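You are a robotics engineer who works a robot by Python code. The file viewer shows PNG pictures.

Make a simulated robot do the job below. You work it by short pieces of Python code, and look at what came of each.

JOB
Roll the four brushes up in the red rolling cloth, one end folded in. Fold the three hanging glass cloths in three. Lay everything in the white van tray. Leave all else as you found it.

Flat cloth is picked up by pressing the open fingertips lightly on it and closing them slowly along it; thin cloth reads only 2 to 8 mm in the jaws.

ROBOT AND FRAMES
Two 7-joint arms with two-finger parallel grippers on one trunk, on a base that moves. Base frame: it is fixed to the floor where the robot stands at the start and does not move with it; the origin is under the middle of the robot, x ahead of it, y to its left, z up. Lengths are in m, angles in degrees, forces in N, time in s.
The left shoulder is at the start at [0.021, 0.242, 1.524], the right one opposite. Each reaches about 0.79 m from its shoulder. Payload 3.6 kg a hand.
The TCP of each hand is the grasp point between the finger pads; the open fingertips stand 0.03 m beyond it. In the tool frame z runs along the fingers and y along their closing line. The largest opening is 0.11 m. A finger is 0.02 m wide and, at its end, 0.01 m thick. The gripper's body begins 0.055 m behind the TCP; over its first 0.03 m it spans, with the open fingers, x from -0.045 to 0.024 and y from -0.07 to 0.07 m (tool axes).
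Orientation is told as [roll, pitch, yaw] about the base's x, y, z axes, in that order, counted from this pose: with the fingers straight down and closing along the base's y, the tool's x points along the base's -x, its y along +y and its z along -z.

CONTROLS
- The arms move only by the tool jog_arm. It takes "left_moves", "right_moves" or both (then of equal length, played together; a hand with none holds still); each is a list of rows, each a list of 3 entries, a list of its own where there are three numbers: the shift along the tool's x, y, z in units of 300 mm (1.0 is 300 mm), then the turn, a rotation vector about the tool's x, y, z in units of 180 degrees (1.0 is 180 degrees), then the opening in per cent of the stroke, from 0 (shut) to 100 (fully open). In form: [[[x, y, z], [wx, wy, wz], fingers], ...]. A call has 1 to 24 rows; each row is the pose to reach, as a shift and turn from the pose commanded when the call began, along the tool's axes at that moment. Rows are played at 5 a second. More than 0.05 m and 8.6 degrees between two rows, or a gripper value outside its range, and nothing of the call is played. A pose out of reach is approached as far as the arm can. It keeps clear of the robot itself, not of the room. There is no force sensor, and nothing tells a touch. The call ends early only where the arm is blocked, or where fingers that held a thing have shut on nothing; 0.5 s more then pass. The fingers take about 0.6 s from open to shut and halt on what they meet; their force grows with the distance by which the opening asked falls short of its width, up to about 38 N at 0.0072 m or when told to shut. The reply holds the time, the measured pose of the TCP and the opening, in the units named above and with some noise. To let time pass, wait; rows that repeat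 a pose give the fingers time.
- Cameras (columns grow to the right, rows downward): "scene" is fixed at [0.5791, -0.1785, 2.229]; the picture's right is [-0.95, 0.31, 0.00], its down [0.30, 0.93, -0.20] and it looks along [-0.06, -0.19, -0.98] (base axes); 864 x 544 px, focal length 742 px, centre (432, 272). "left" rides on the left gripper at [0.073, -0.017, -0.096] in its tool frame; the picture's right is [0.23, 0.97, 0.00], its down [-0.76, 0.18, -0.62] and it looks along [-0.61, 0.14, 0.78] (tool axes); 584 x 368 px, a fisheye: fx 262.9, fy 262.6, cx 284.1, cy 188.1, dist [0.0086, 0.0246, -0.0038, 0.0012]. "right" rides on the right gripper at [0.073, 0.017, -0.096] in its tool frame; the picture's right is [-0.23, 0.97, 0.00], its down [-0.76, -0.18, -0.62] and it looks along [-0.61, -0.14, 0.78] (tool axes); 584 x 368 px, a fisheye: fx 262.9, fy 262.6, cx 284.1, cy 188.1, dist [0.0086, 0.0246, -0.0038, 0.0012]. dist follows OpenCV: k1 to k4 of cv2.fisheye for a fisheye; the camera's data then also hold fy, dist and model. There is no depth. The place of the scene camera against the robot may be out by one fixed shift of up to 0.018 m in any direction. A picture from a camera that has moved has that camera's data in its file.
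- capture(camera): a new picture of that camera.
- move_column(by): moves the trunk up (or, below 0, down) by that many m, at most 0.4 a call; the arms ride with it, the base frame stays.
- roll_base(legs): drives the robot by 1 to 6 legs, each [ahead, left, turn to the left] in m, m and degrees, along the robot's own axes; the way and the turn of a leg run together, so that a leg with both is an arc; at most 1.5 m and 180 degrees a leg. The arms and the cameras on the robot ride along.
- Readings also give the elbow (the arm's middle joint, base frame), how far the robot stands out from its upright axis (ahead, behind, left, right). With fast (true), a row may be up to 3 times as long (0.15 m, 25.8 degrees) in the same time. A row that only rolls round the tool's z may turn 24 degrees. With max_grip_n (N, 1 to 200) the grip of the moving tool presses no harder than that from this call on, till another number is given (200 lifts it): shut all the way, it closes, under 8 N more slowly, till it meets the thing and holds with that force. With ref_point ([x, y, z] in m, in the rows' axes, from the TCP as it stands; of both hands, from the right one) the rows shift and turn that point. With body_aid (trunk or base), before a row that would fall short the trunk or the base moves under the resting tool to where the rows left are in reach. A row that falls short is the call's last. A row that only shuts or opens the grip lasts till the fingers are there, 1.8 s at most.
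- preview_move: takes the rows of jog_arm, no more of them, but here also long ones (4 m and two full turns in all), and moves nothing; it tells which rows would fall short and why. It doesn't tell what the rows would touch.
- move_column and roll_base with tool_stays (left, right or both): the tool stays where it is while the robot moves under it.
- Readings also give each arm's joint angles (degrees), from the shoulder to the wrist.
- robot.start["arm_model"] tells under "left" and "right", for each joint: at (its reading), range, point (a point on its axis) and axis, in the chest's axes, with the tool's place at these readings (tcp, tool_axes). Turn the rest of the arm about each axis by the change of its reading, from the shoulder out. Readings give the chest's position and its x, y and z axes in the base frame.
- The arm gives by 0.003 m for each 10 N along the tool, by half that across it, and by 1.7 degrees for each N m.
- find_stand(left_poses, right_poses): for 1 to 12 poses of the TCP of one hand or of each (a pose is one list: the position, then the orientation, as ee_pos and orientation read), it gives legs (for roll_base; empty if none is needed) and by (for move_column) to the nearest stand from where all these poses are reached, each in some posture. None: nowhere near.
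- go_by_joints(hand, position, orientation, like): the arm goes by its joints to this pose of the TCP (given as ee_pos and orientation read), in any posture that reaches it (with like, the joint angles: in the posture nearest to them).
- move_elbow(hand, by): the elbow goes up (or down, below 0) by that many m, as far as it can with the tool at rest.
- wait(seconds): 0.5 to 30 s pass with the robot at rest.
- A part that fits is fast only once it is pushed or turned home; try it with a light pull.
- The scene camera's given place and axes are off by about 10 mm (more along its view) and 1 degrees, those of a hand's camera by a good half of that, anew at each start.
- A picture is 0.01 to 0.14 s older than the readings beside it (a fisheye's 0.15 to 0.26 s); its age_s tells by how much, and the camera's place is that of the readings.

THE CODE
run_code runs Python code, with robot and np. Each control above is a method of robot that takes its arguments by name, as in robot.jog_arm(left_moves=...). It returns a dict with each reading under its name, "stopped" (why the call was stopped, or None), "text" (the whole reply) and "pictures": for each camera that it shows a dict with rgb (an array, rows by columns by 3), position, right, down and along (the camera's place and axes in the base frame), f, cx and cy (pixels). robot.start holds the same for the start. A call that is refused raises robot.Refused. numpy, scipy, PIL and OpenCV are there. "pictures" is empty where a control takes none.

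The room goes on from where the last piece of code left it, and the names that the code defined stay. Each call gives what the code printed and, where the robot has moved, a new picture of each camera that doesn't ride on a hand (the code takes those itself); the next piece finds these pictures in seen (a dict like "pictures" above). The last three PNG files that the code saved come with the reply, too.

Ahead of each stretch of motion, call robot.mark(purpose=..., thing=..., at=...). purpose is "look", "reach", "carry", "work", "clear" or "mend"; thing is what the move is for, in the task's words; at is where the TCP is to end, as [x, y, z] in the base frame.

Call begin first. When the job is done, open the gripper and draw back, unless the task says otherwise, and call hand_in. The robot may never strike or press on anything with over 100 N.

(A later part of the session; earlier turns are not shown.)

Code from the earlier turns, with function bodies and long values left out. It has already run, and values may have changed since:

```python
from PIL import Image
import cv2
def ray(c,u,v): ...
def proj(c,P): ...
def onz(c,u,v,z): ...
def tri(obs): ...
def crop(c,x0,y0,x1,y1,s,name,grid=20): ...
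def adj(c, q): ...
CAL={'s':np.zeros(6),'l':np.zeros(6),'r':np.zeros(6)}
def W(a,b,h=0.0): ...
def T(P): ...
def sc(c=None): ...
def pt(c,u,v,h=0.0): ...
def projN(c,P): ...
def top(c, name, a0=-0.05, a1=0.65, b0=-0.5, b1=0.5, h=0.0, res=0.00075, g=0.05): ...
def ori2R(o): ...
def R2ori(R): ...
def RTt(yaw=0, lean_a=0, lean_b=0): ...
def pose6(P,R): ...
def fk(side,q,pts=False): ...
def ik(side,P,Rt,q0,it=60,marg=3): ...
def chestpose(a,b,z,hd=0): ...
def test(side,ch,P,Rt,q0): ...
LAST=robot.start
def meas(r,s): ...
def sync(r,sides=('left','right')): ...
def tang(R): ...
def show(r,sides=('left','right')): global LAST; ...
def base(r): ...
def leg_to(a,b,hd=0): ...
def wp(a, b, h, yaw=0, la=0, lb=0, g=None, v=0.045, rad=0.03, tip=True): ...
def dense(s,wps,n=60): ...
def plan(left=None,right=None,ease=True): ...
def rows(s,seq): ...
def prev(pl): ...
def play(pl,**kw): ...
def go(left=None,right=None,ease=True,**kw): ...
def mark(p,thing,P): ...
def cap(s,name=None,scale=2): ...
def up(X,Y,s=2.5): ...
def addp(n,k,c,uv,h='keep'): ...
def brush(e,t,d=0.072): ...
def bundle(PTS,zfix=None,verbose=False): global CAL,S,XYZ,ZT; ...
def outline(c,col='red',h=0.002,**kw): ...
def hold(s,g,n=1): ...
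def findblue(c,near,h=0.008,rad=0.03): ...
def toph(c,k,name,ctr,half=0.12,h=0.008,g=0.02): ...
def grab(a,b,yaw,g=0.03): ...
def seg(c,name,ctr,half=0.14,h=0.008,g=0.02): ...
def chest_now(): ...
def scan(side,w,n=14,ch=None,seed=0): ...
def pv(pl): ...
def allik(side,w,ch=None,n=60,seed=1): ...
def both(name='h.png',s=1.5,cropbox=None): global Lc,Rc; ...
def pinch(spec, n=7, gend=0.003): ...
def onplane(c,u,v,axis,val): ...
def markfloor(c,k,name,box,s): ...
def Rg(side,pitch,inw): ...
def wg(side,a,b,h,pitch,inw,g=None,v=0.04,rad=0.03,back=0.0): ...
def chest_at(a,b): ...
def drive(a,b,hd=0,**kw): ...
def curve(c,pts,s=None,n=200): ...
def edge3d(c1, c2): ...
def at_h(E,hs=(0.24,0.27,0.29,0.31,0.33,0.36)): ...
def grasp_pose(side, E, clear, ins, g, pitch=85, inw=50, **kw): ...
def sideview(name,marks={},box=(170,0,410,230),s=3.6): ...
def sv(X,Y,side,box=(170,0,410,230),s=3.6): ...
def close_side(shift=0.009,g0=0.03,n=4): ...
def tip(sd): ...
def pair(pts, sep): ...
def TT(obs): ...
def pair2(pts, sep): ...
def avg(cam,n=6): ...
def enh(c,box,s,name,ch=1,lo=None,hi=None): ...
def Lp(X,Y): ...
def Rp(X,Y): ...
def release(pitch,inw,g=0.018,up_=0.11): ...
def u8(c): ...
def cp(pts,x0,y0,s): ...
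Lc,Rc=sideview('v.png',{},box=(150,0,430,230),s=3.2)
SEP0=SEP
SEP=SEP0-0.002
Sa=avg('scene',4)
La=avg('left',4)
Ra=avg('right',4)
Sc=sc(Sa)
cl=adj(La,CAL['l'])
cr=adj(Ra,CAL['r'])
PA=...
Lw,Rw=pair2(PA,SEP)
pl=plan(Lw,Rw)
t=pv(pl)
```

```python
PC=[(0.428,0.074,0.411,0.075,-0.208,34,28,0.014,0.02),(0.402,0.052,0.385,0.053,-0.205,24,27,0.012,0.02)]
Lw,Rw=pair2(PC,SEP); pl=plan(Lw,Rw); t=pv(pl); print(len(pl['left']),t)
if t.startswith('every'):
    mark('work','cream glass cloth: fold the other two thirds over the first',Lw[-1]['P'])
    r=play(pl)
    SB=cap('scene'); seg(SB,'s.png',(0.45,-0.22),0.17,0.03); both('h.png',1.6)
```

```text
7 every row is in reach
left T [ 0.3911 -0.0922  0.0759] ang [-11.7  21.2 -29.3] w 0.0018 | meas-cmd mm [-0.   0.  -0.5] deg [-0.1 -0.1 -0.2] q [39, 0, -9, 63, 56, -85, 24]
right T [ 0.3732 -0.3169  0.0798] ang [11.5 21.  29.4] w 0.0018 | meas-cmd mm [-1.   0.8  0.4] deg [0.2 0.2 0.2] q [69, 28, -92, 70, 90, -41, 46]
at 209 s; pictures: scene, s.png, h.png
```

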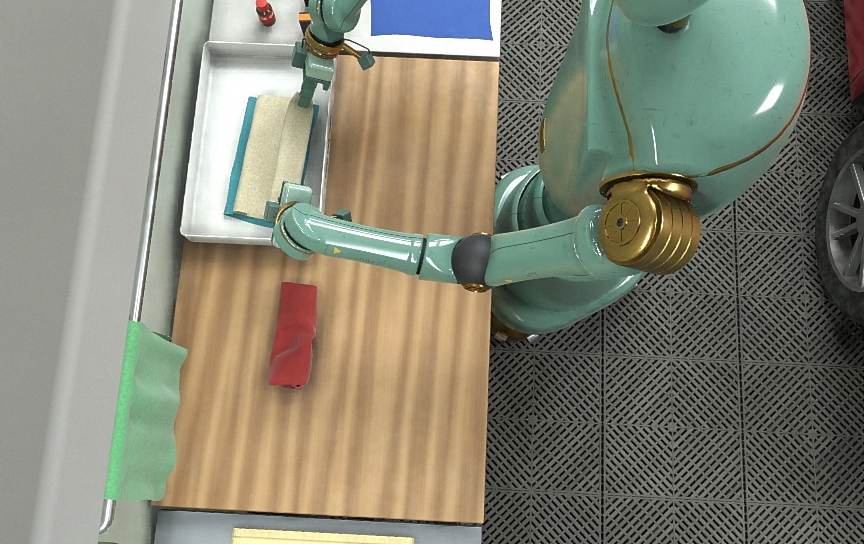

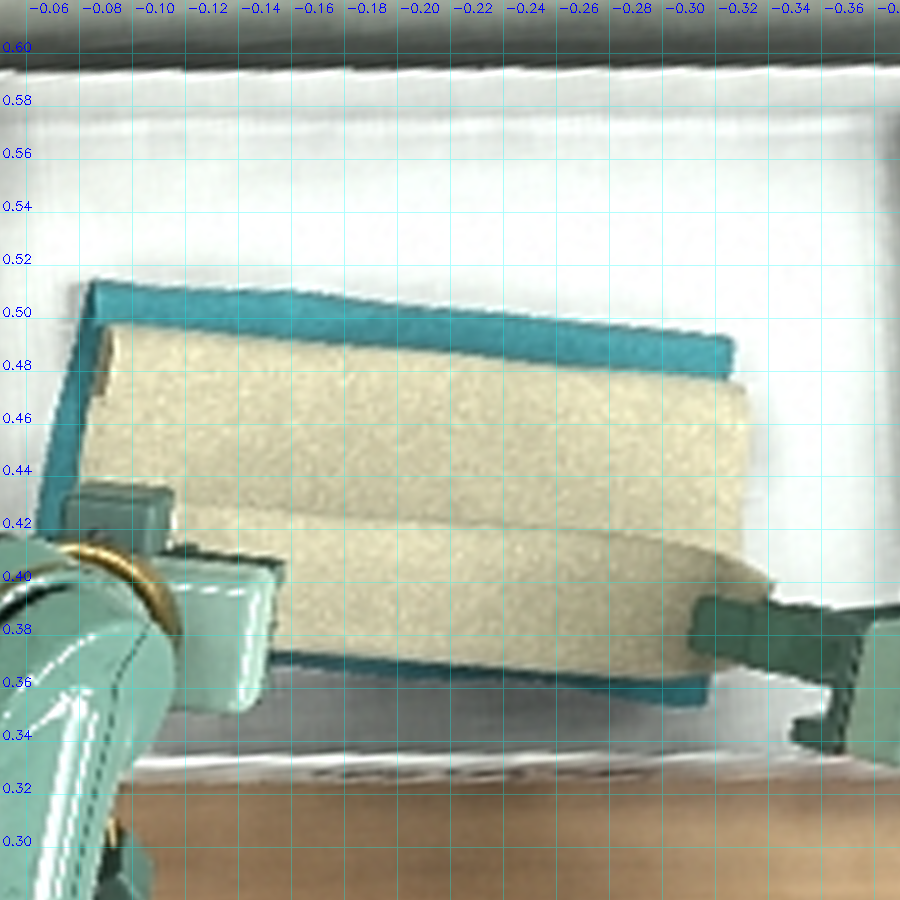

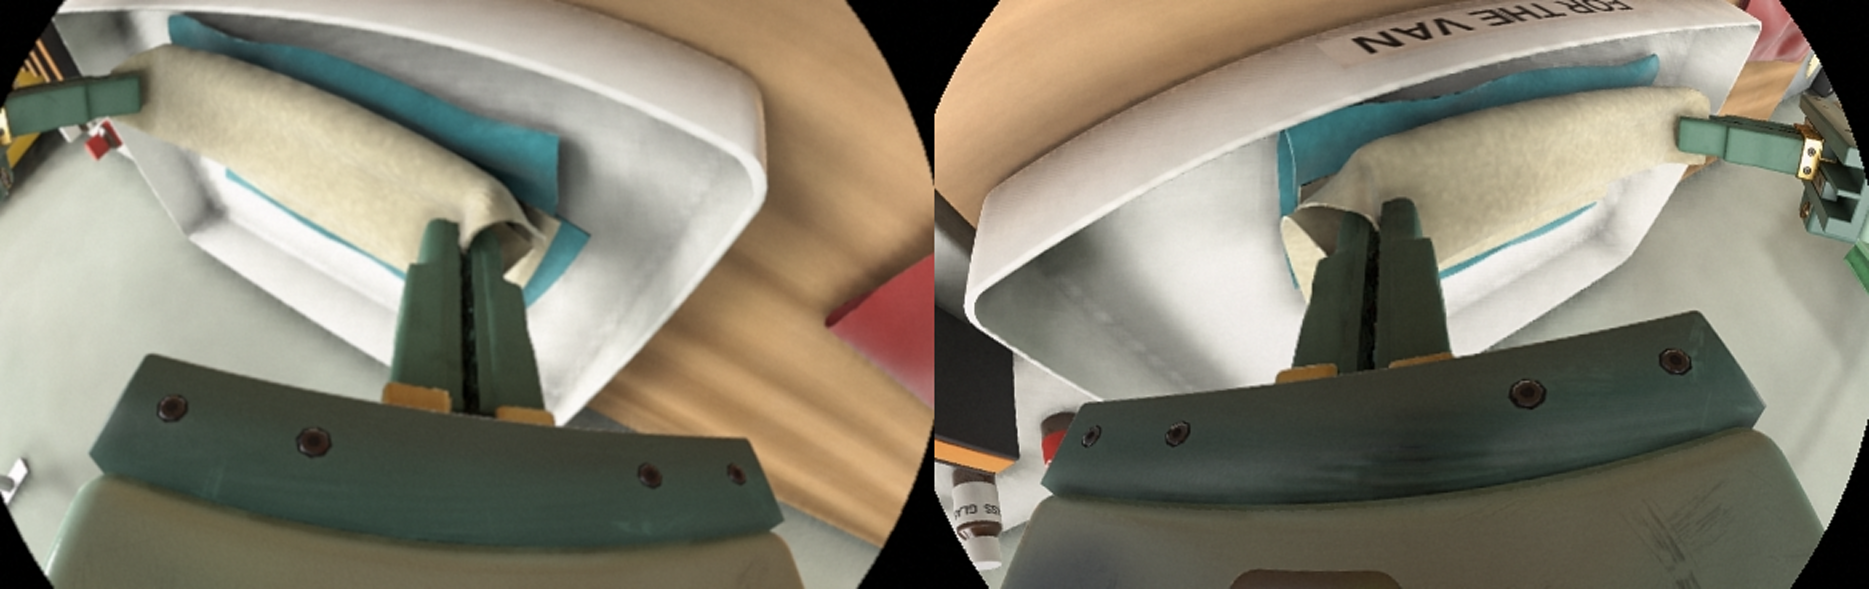

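```python
Sa=avg('scene',4); La=avg('left',6); Ra=avg('right',6)
crop(u8(La),270,90,390,210,10,'l.png',10); crop(u8(Ra),195,90,315,210,10,'r.png',10); crop(u8(Sa),215,70,335,240,6,'s.png',10)
```

```text
at 209 s; pictures: l.png, r.png, s.png
```

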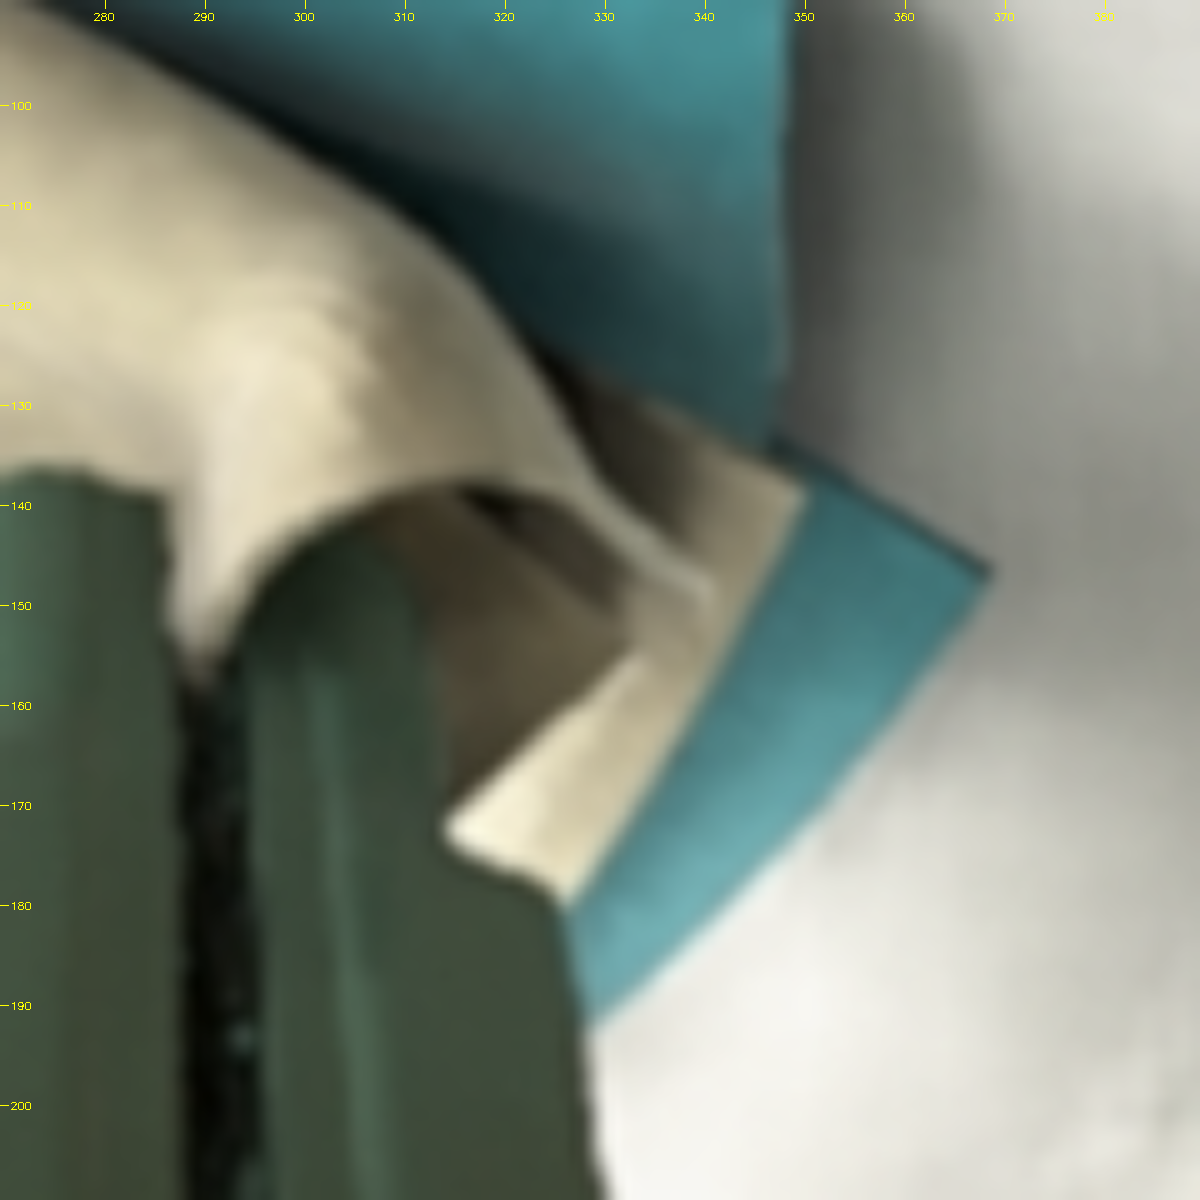

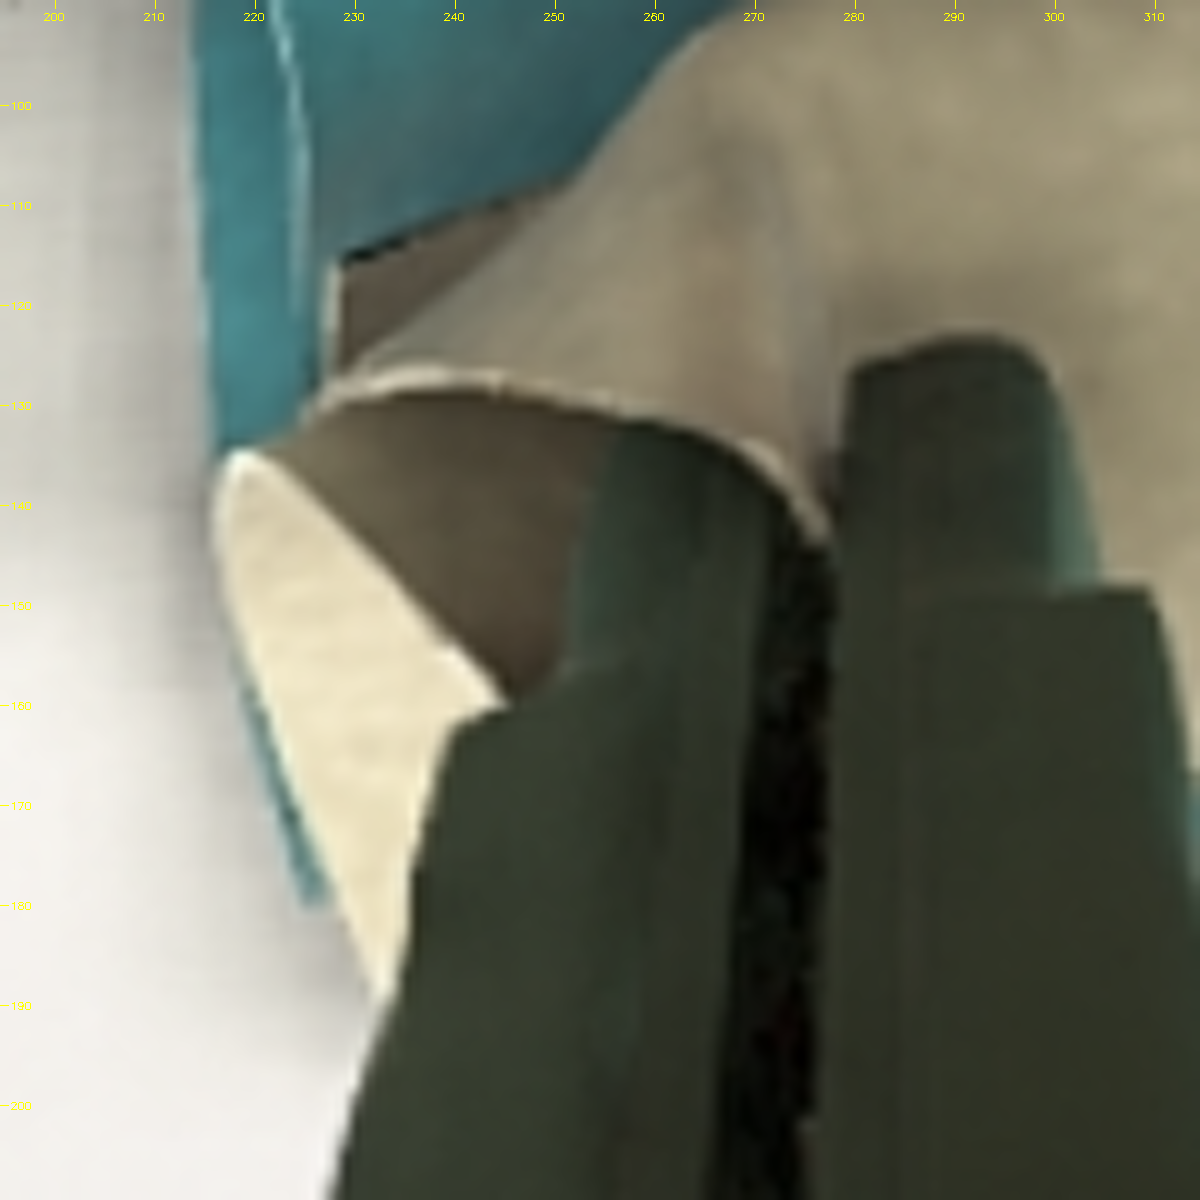

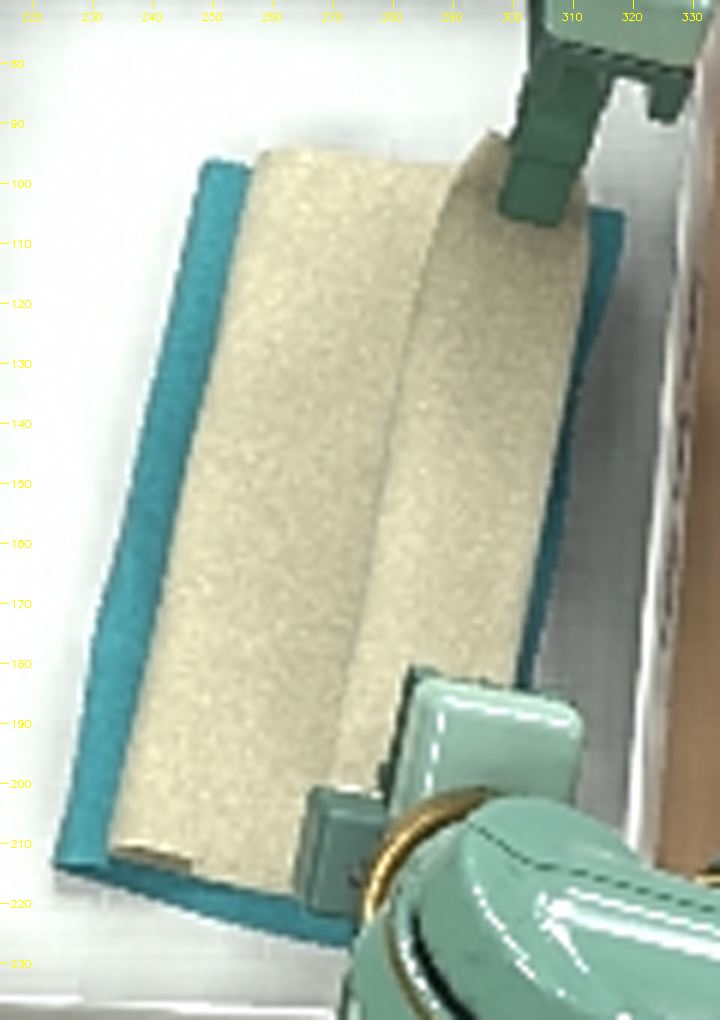

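```python
PK=[(0.412,0.12,0.397,0.12,-0.207,22,28,0.025,0.03),(0.395,0.278,0.385,0.278,-0.21,15,29,0.03,0.03),(0.295,0.272,0.295,0.272,-0.212,10,30,0.028,0.03),(0.262,0.225,0.262,0.225,-0.212,8,30,0.025,0.03),(0.165,0.125,0.165,0.125,-0.212,2,30,0.025,0.03),(0.100,0.03,0.100,0.03,-0.212,0,30,0.022,0.02)]
Lw,Rw=pair2(PK,SEP); pl=plan(Lw,Rw); t=pv(pl); print(len(pl['left']),t)
```

```text
25 every row is in reach
at 209 s; pictures: scene
```

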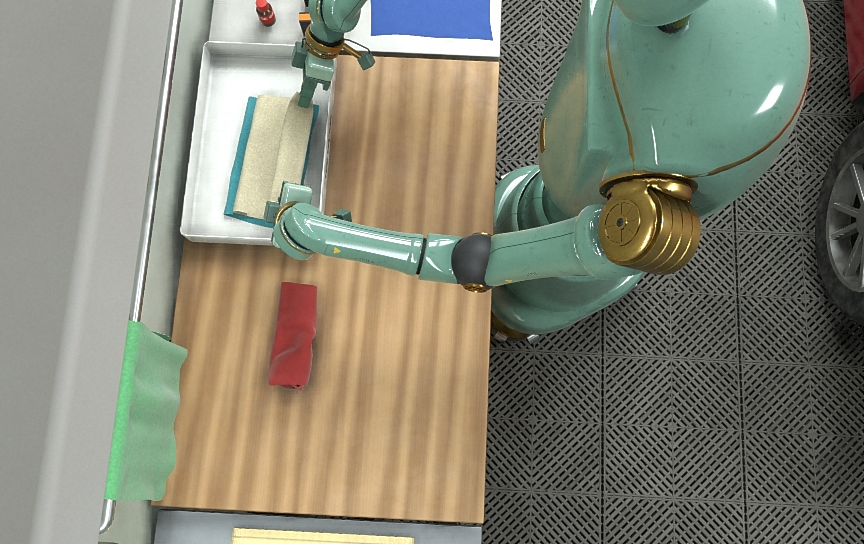

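```python
mark('mend','cream glass cloth: spread it on the bench for a better grip',Lw[-1]['P'])
r=play(pl)
SB=cap('scene'); seg(SB,'s.png',(0.28,-0.22),0.30,0.006); both('h.png',1.6)
```

```text
left T [ 0.0997 -0.0974  0.0555] ang [ -0.3   0.1 -29.7] w 0.0018 | meas-cmd mm [-0.3  0.1 -0.5] deg [ 0.3 -0.2 -0.2] q [-1, 12, -15, 117, 80, -120, 67]
right T [ 0.099  -0.3255  0.0585] ang [-0.1 -0.2 30. ] w 0.0018 | meas-cmd mm [-1.   0.9  0.5] deg [ 0.   0.2 -0. ] q [64, 50, -104, 118, 74, -47, 85]
at 216 s; pictures: scene, s.png, h.png
```

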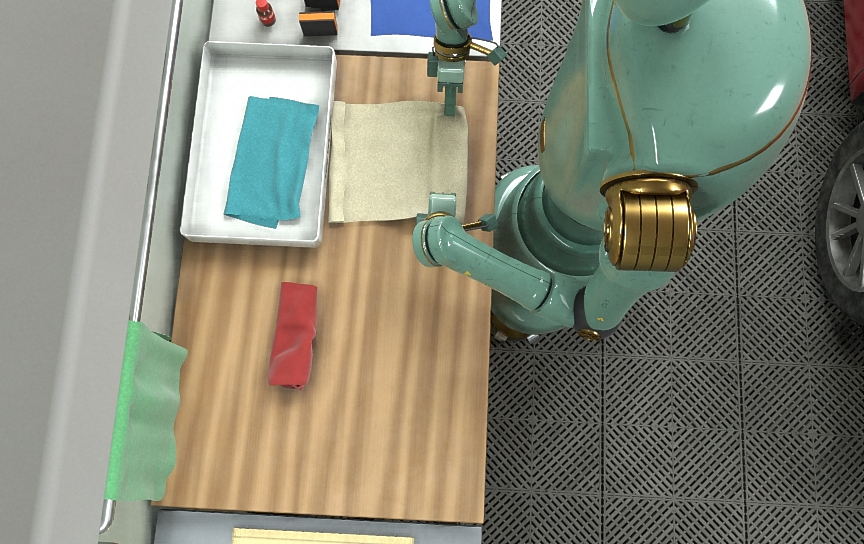

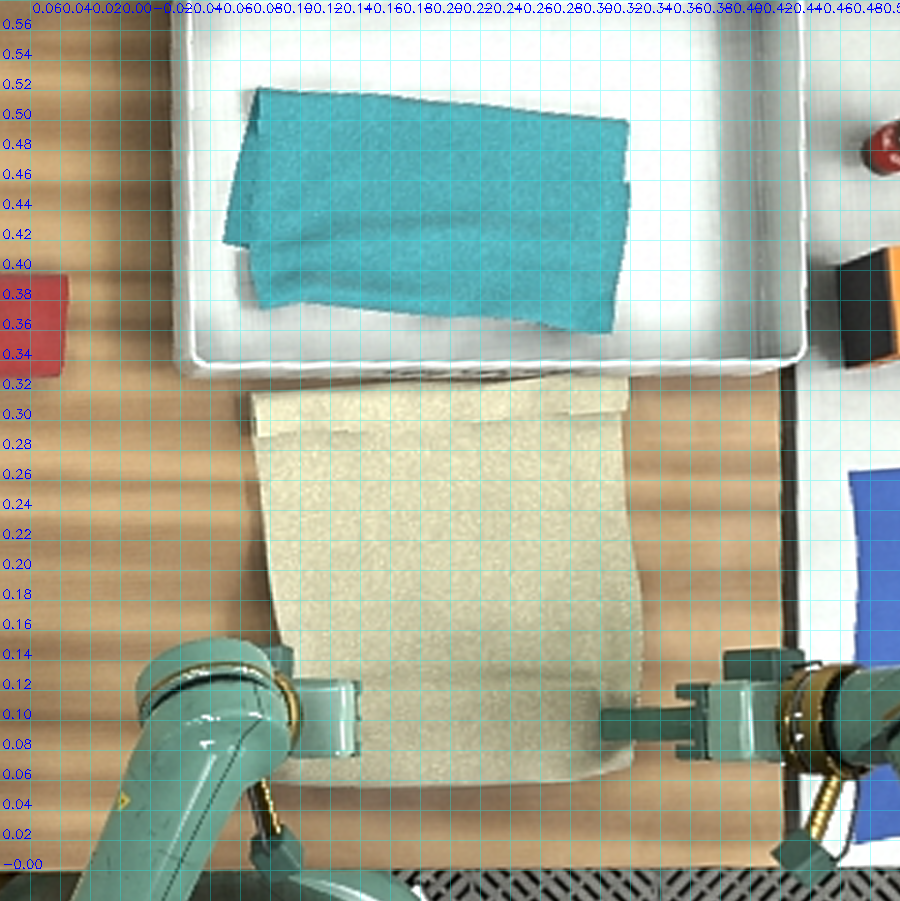

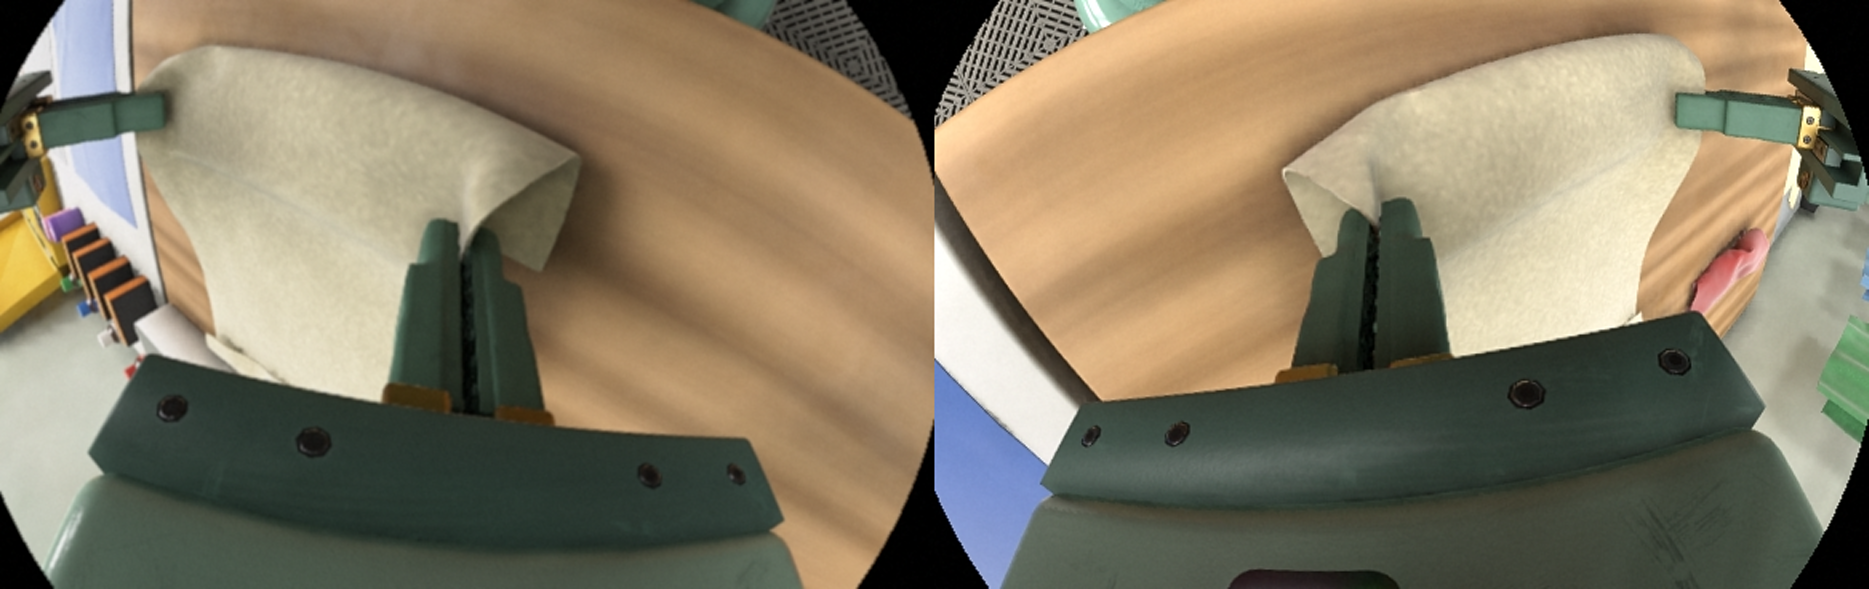

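```python
Lw,Rw=release(0,30,up_=0.075)
Lw=Lw[:3]+[wp(0.16,-0.06,0.135,-25,5,-22,g=0.03,v=0.04),wp(0.30,-0.10,0.135,-68,3,-8,g=0.04,v=0.045),wp(0.389,-0.116,0.075,-86,0,0,g=0.04,v=0.04)]
Rw=Rw[:3]+[wp(0.16,-0.36,0.135,25,5,22,g=0.03,v=0.04),wp(0.29,-0.32,0.135,72,3,8,g=0.04,v=0.045),wp(0.380,-0.300,0.075,94,0,0,g=0.04,v=0.04)]
pl=plan(Lw,Rw); t=pv(pl); print(len(pl['left']),t)
```

```text
19 every row is in reach
at 216 s; pictures: scene
```

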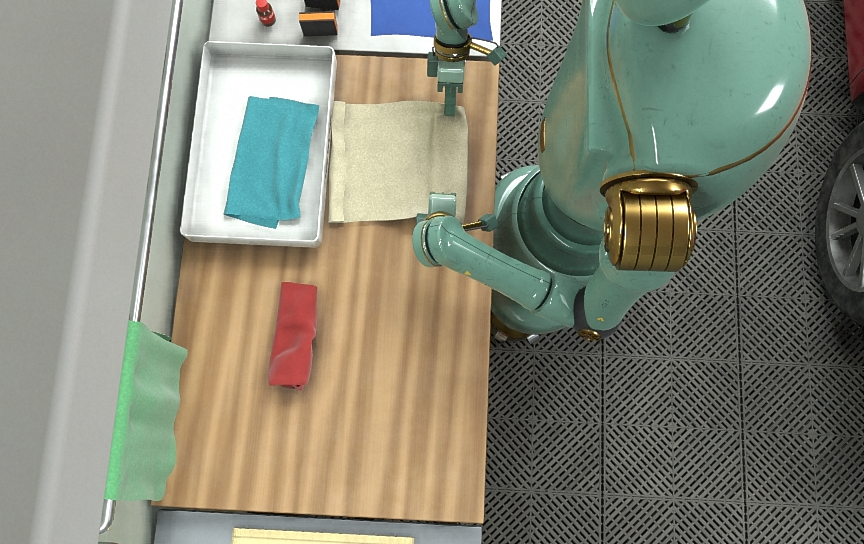

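```python
Lw[-1]=wp(0.389,-0.116,0.07,-94,0,0,g=0.04,v=0.04); Rw[-1]=wp(0.380,-0.300,0.07,86,0,0,g=0.04,v=0.04)
Lw[-2]=wp(0.31,-0.10,0.13,-72,3,-8,g=0.04,v=0.045); Rw[-2]=wp(0.30,-0.32,0.13,68,3,8,g=0.04,v=0.045)
pl=plan(Lw,Rw); t=pv(pl); print(len(pl['left']),t)
if t.startswith('every'):
    mark('reach','teal glass cloth: its near fold',Lw[-1]['P'])
    r=play(pl)
    SB=cap('scene'); both('h.png',1.6)
```

```text
19 every row is in reach
left T [ 0.3888 -0.1159  0.0994] ang [-94.1   0.1   0.1] w 0.0409 | meas-cmd mm [-0.2  0.1 -0.6] deg [ 0.1 -0.1 -0.1] q [69, -8, -40, 21, 63, -99, -43]
right T [ 0.3801 -0.2992  0.1007] ang [86.  -0.1 -0.2] w 0.0409 | meas-cmd mm [0.1 0.8 0.7] deg [-0.2  0.1 -0. ] q [78, 0, -96, 32, 112, -88, -27]
at 220 s; pictures: scene, h.png
```

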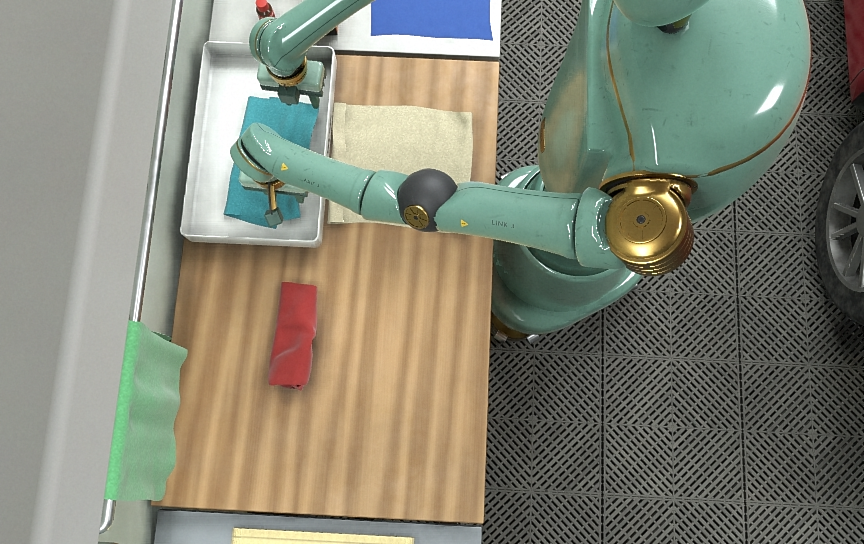

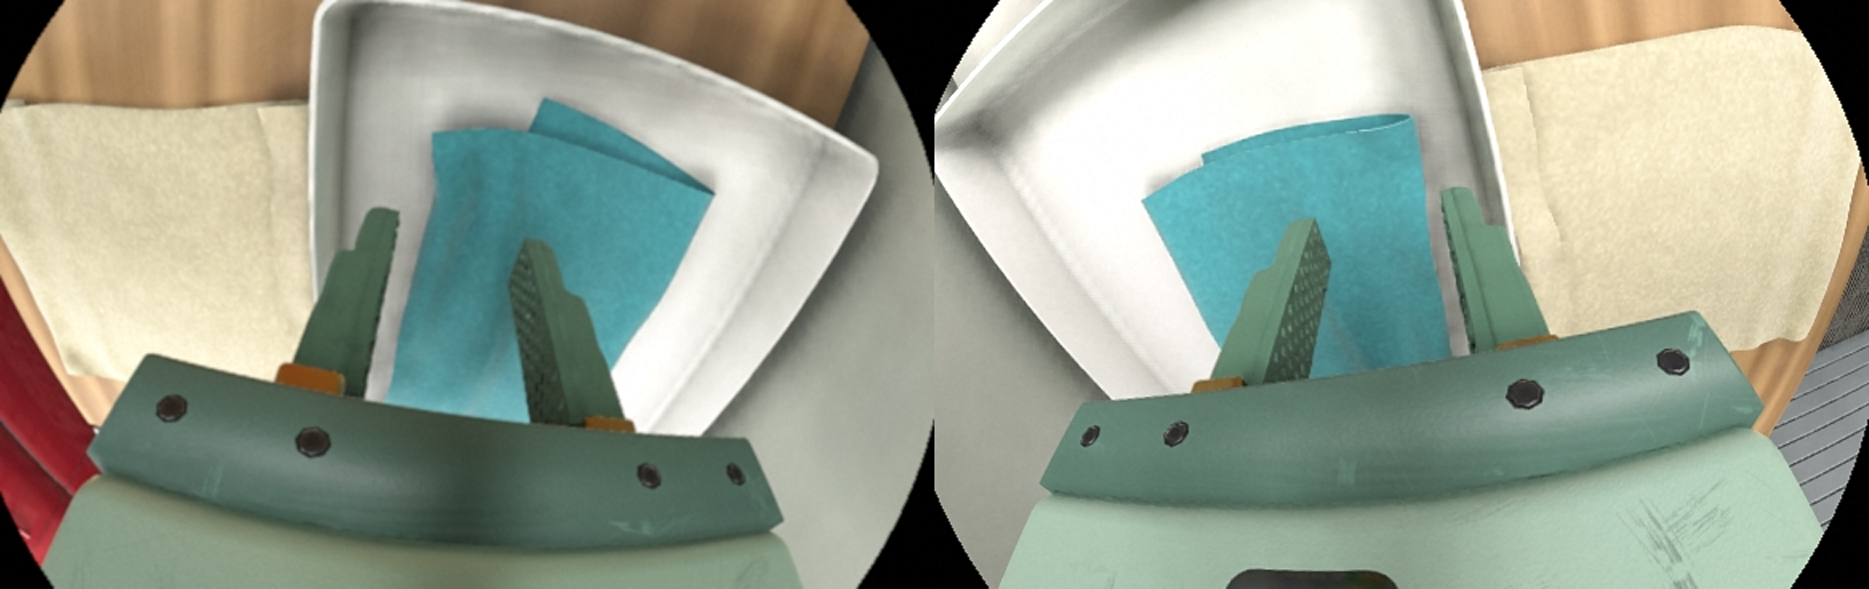

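```python
cl=adj(Lc,CAL['l']); cr=adj(Rc,CAL['r'])
for h in (0.008,0.014):
    print(h,'L fold',[np.round(pt(cl,*up(*p,1.6),h),4)[:2].tolist() for p in [(433,133),(436,185),(422,250),(400,340)]])
    print(h,'R fold',[np.round(pt(cr,*up(p[0]-934.4,p[1],1.6),h),4)[:2].tolist() for p in [(1412,118),(1423,175),(1435,260),(1447,340)]])
print('rim R',[np.round(pt(cr,*up(p[0]-934.4,p[1],1.6),0.05),4)[:2].tolist() for p in [(1465,40),(1487,140),(1503,215)]])
print('rim L',[np.round(pt(cl,*up(*p,1.6),0.05),4)[:2].tolist() for p in [(320,60),(315,160),(319,270)]])
print('s1 end R',np.round(pt(cr,*up(1203-934.4,154,1.6),0.005),4),'far R',np.round(pt(cr,*up(1142-934.4,202,1.6),0.01),4),'s3 L',np.round(pt(cl,*up(544,98,1.6),0.004),4),'far L',np.round(pt(cl,*up(714,193,1.6),0.008),4))
crop(Lc,240,40,470,170,6,'l.png',10); crop(Rc,110,50,340,180,6,'r.png',10)
for la in (0,5,10):
    Lw=[wp(0.391,-0.116,0.006,-94,la,0,g=0.04,v=0.02)]; Rw=[wp(0.380,-0.300,0.010,86,la,0,g=0.04,v=0.02)]
    print(la,pv(plan(Lw,Rw)))
```

```text
0.008 L fold [[0.3736, -0.094], [0.3786, -0.119], [0.3766, -0.1559], [0.3707, -0.2219]]
0.008 R fold [[0.3619, -0.3207], [0.3643, -0.2922], [0.3702, -0.2439], [0.376, -0.1851]]
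0.014 L fold [[0.3736, -0.0922], [0.3785, -0.1165], [0.3765, -0.1522], [0.3708, -0.216]]
0.014 R fold [[0.3618, -0.322], [0.3641, -0.2945], [0.3698, -0.2476], [0.3755, -0.1907]]
rim R [[0.3364, -0.3524], [0.3368, -0.3153], [0.3362, -0.2834]]
rim L [[0.3331, -0.0606], [0.3327, -0.097], [0.3338, -0.1459]]
s1 end R [ 0.465  -0.3372  0.005 ] far R [ 0.5101 -0.3282  0.01  ] s3 L [ 0.4193 -0.0697  0.004 ] far L [ 0.5218 -0.0919  0.008 ]
0 left hand would fall short: row 2, 3, 4, 5 (row 2: the arm is stretched; short by 0.015 m and 0.0 degrees; the last pose is in reach with the trunk moved by -0.15 m; with body_aid the robot looks for a place from which the rows are in reach)
right hand would fall short: row 4, 5 (row 4: the arm is stretched; short by 0.014 m and 0.0 degrees; the last pose is in reach with the trunk moved by -0.1 m; with body_aid the robot looks for a place from which the rows are in reach)
5 left hand would fall short: row 4, 5 (row 4: the arm is stretched; short by 0.009 m and 1.0 degrees; the last pose is in reach with the trunk moved by -0.1 m; with body_aid the robot looks for a place from which the rows are in reach)
10 every row is in reach
at 220 s; pictures: scene, l.png, r.png
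```

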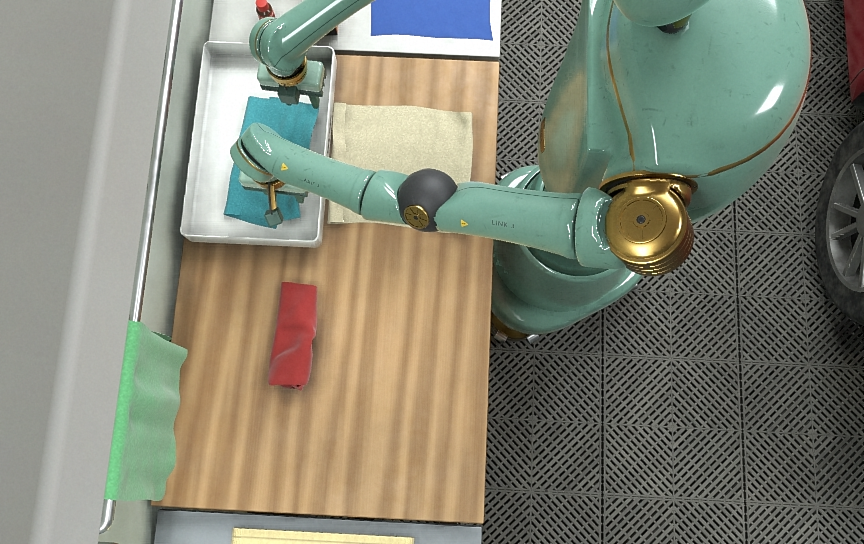

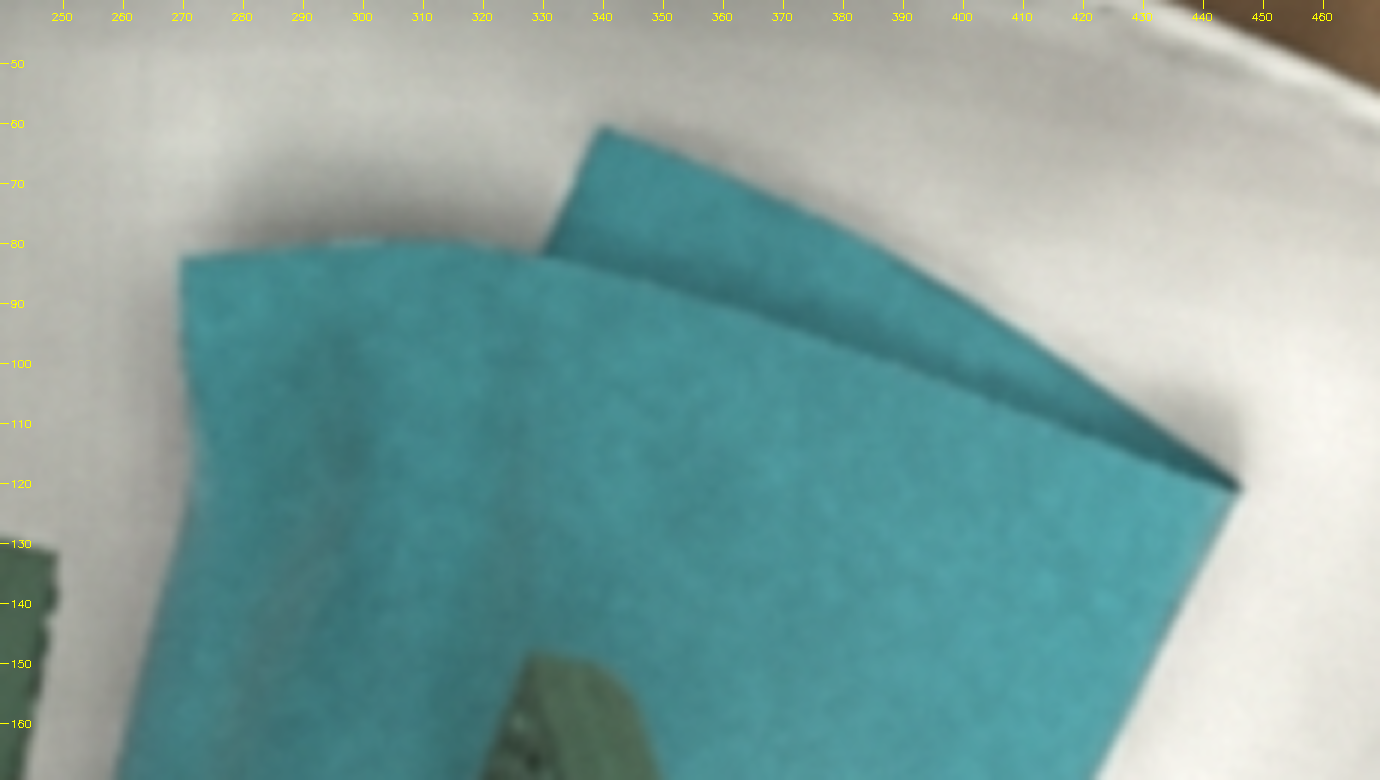

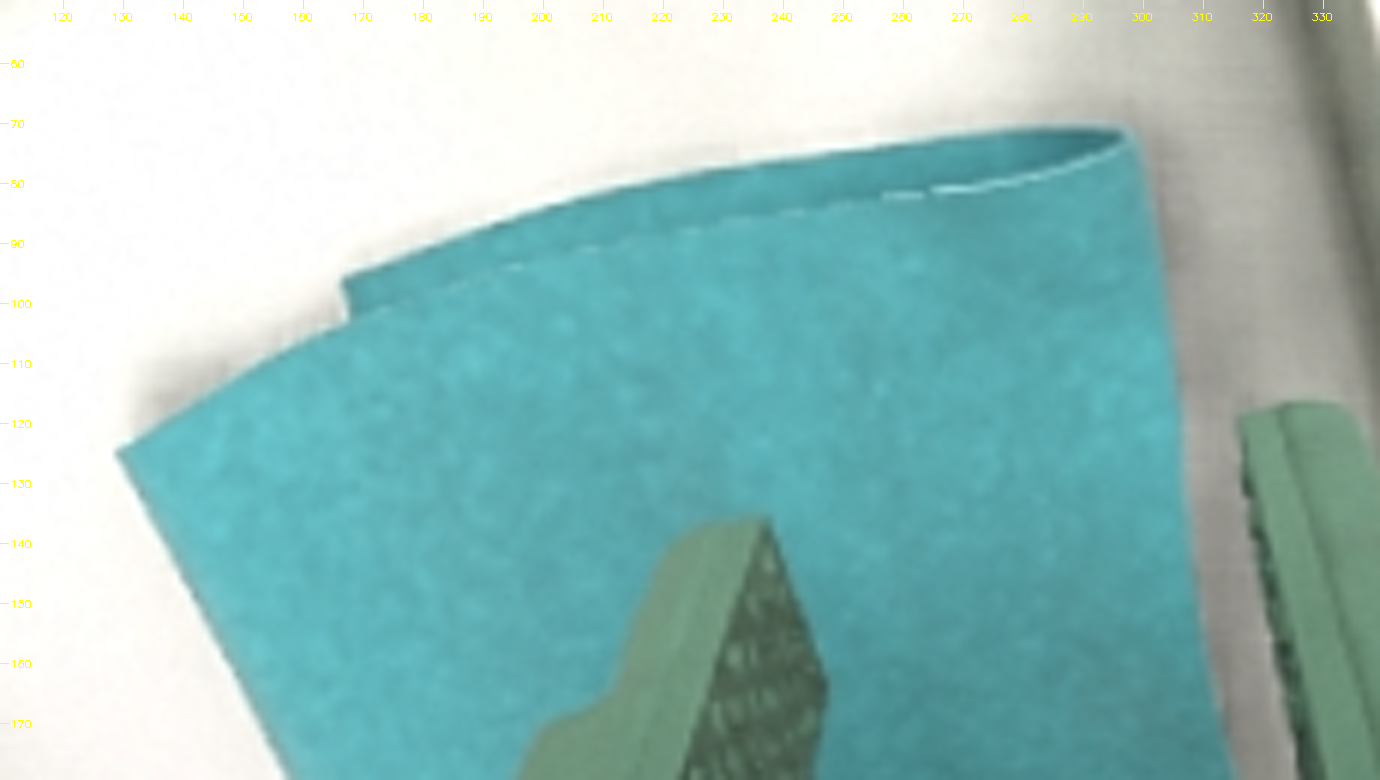

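```python
print({k:v for k,v in robot.start.items() if k not in ('pictures','arm_model','text')})
S0=robot.start['pictures']['scene']
Image.fromarray(np.hstack([cv2.resize(S0['rgb'][60:544,440:864],None,fx=2,fy=2,interpolation=cv2.INTER_CUBIC),cv2.resize(SB['rgb'][0:484,440:864],None,fx=2,fy=2,interpolation=cv2.INTER_CUBIC)])).save('s.png')
Image.fromarray(np.hstack([cv2.resize(robot.start['pictures'][k]['rgb'],None,fx=1.6,fy=1.6,interpolation=cv2.INTER_CUBIC) for k in ('left','right')])).save('h.png')
print(LAST['text'][-420:])
```

```text
{'stopped': None, 'time': 0.0, 'left_ee_pos': [0.3445, -0.0044, 1.06], 'left_orientation': [-0.4, 0.2, -0.1], 'left_width': 0.1099, 'left_joint angles': [41.1, 8.5, -77.8, 82.7, 74.5, -103.8, 102.8], 'left_elbow': [0.231, 0.26, 1.291], 'right_ee_pos': [0.2697, -0.3112, 1.0448], 'right_orientation': [0.1, -0.3, -0.1], 'right_width': 0.1099, 'right_joint angles': [-10.2, -4.2, 16.4, 111.6, 135.5, 124.6, 119.4], 'right_elbow': [-0.0069, -0.2272, 1.2119], 'trunk travel left (down, up)': [-0.637, 0.126], 'robot x, y, heading': [0.0017, -0.0011, 0.2], 'stands out': [0.4, 0.28, 0.32, 0.38], 'chest position': [0.0019, -0.0001, 1.5234], 'chest axes': [[1.0, 0.0, -0.004], [0.0, 1.0, 0.0001], [0.004, -0.0001, 1.0]]}
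ow: [0.3399, -0.8681, 1.1951]
left joints allow a turn about the tool's z of: [130.0, -220.0]
right joints allow a turn about the tool's z of: [200.0, -140.0]
trunk travel left (down, up): [-0.397, 0.366]
robot x, y, heading: [0.0935, -0.5395, -21.1]
stands out: [0.66, 0.28, 0.3, 0.3]
chest position: [0.1201, -0.552, 1.2838]
chest axes: [[0.9306, -0.3582, -0.0752], [0.3592, 0.9332, 0.0001], [0.0701, -0.0271, 0.9972]]
at 220 s; pictures: s.png, h.png
```

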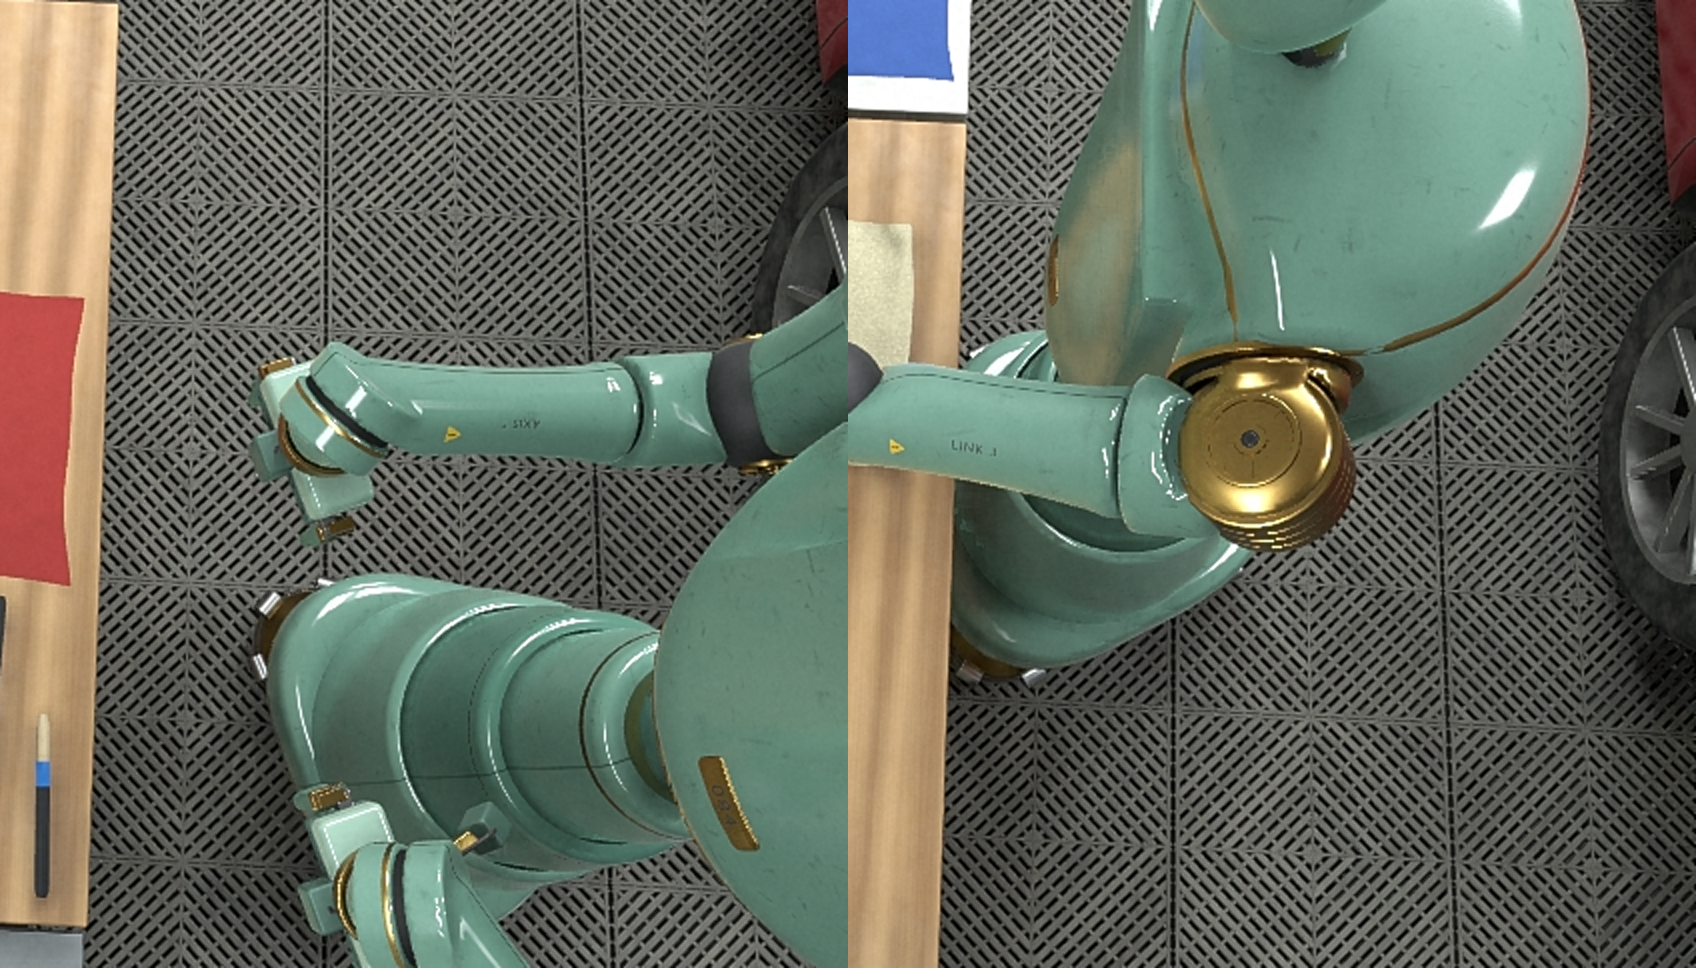

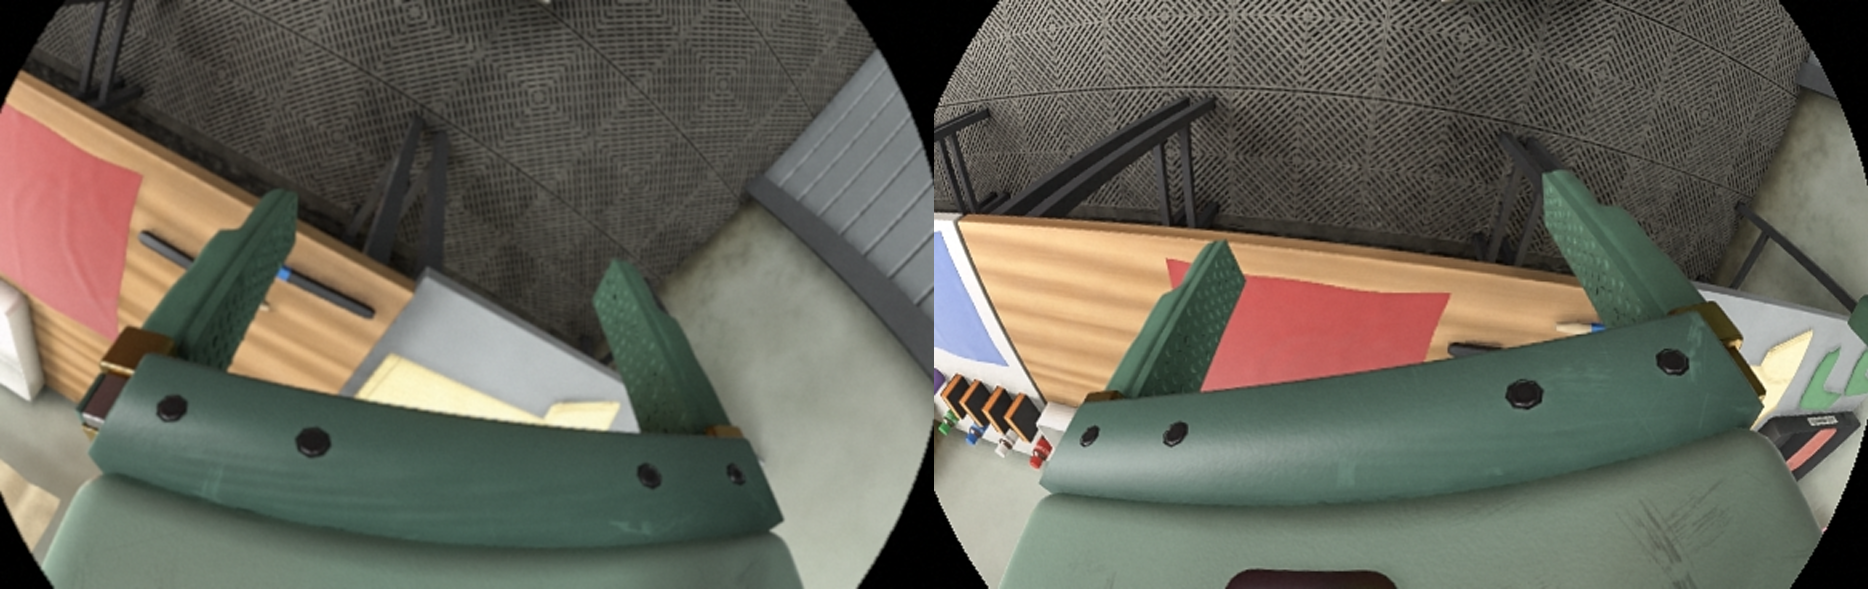

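```python
mark('reach','teal glass cloth: its near fold',W(0.392,-0.116,0.04))
r=robot.move_column(by=-0.10,tool_stays='both'); show(r); base(r); print(r['chest axes'])
sync(r)
Lw=[wp(0.394,-0.116,0.0075,-94,4,0,g=0.04,v=0.016)]; Rw=[wp(0.382,-0.297,0.0115,86,3,0,g=0.04,v=0.016)]
pl=plan(Lw,Rw); print(len(pl['left']),pv(pl))
```

```text
left T [ 0.3891 -0.1164  0.1005] ang [-93.9   0.3   0.1] w 0.0409 | meas-cmd mm [ 0.1 -0.4  0.5] deg [ 0.1 -0.3  0.1] q [67, -2, -31, 57, 81, -141, -11]
right T [ 0.3795 -0.2994  0.1014] ang [85.9  0.1 -0.3] w 0.0409 | meas-cmd mm [-0.5  0.6  1.4] deg [-0.3 -0.1 -0.1] q [94, 13, -96, 61, 120, -98, -7]
base T [-0.216  -0.2106] hd 0.3 chest [-0.1606 -0.2123  0.3649] 1.1855 out [0.66, 0.28, 0.3, 0.36] t 222.4
[[0.9228, -0.3553, -0.1489], [0.3593, 0.9332, 0.0], [0.1389, -0.0535, 0.9889]]
5 every row is in reach
at 222 s; pictures: scene
```

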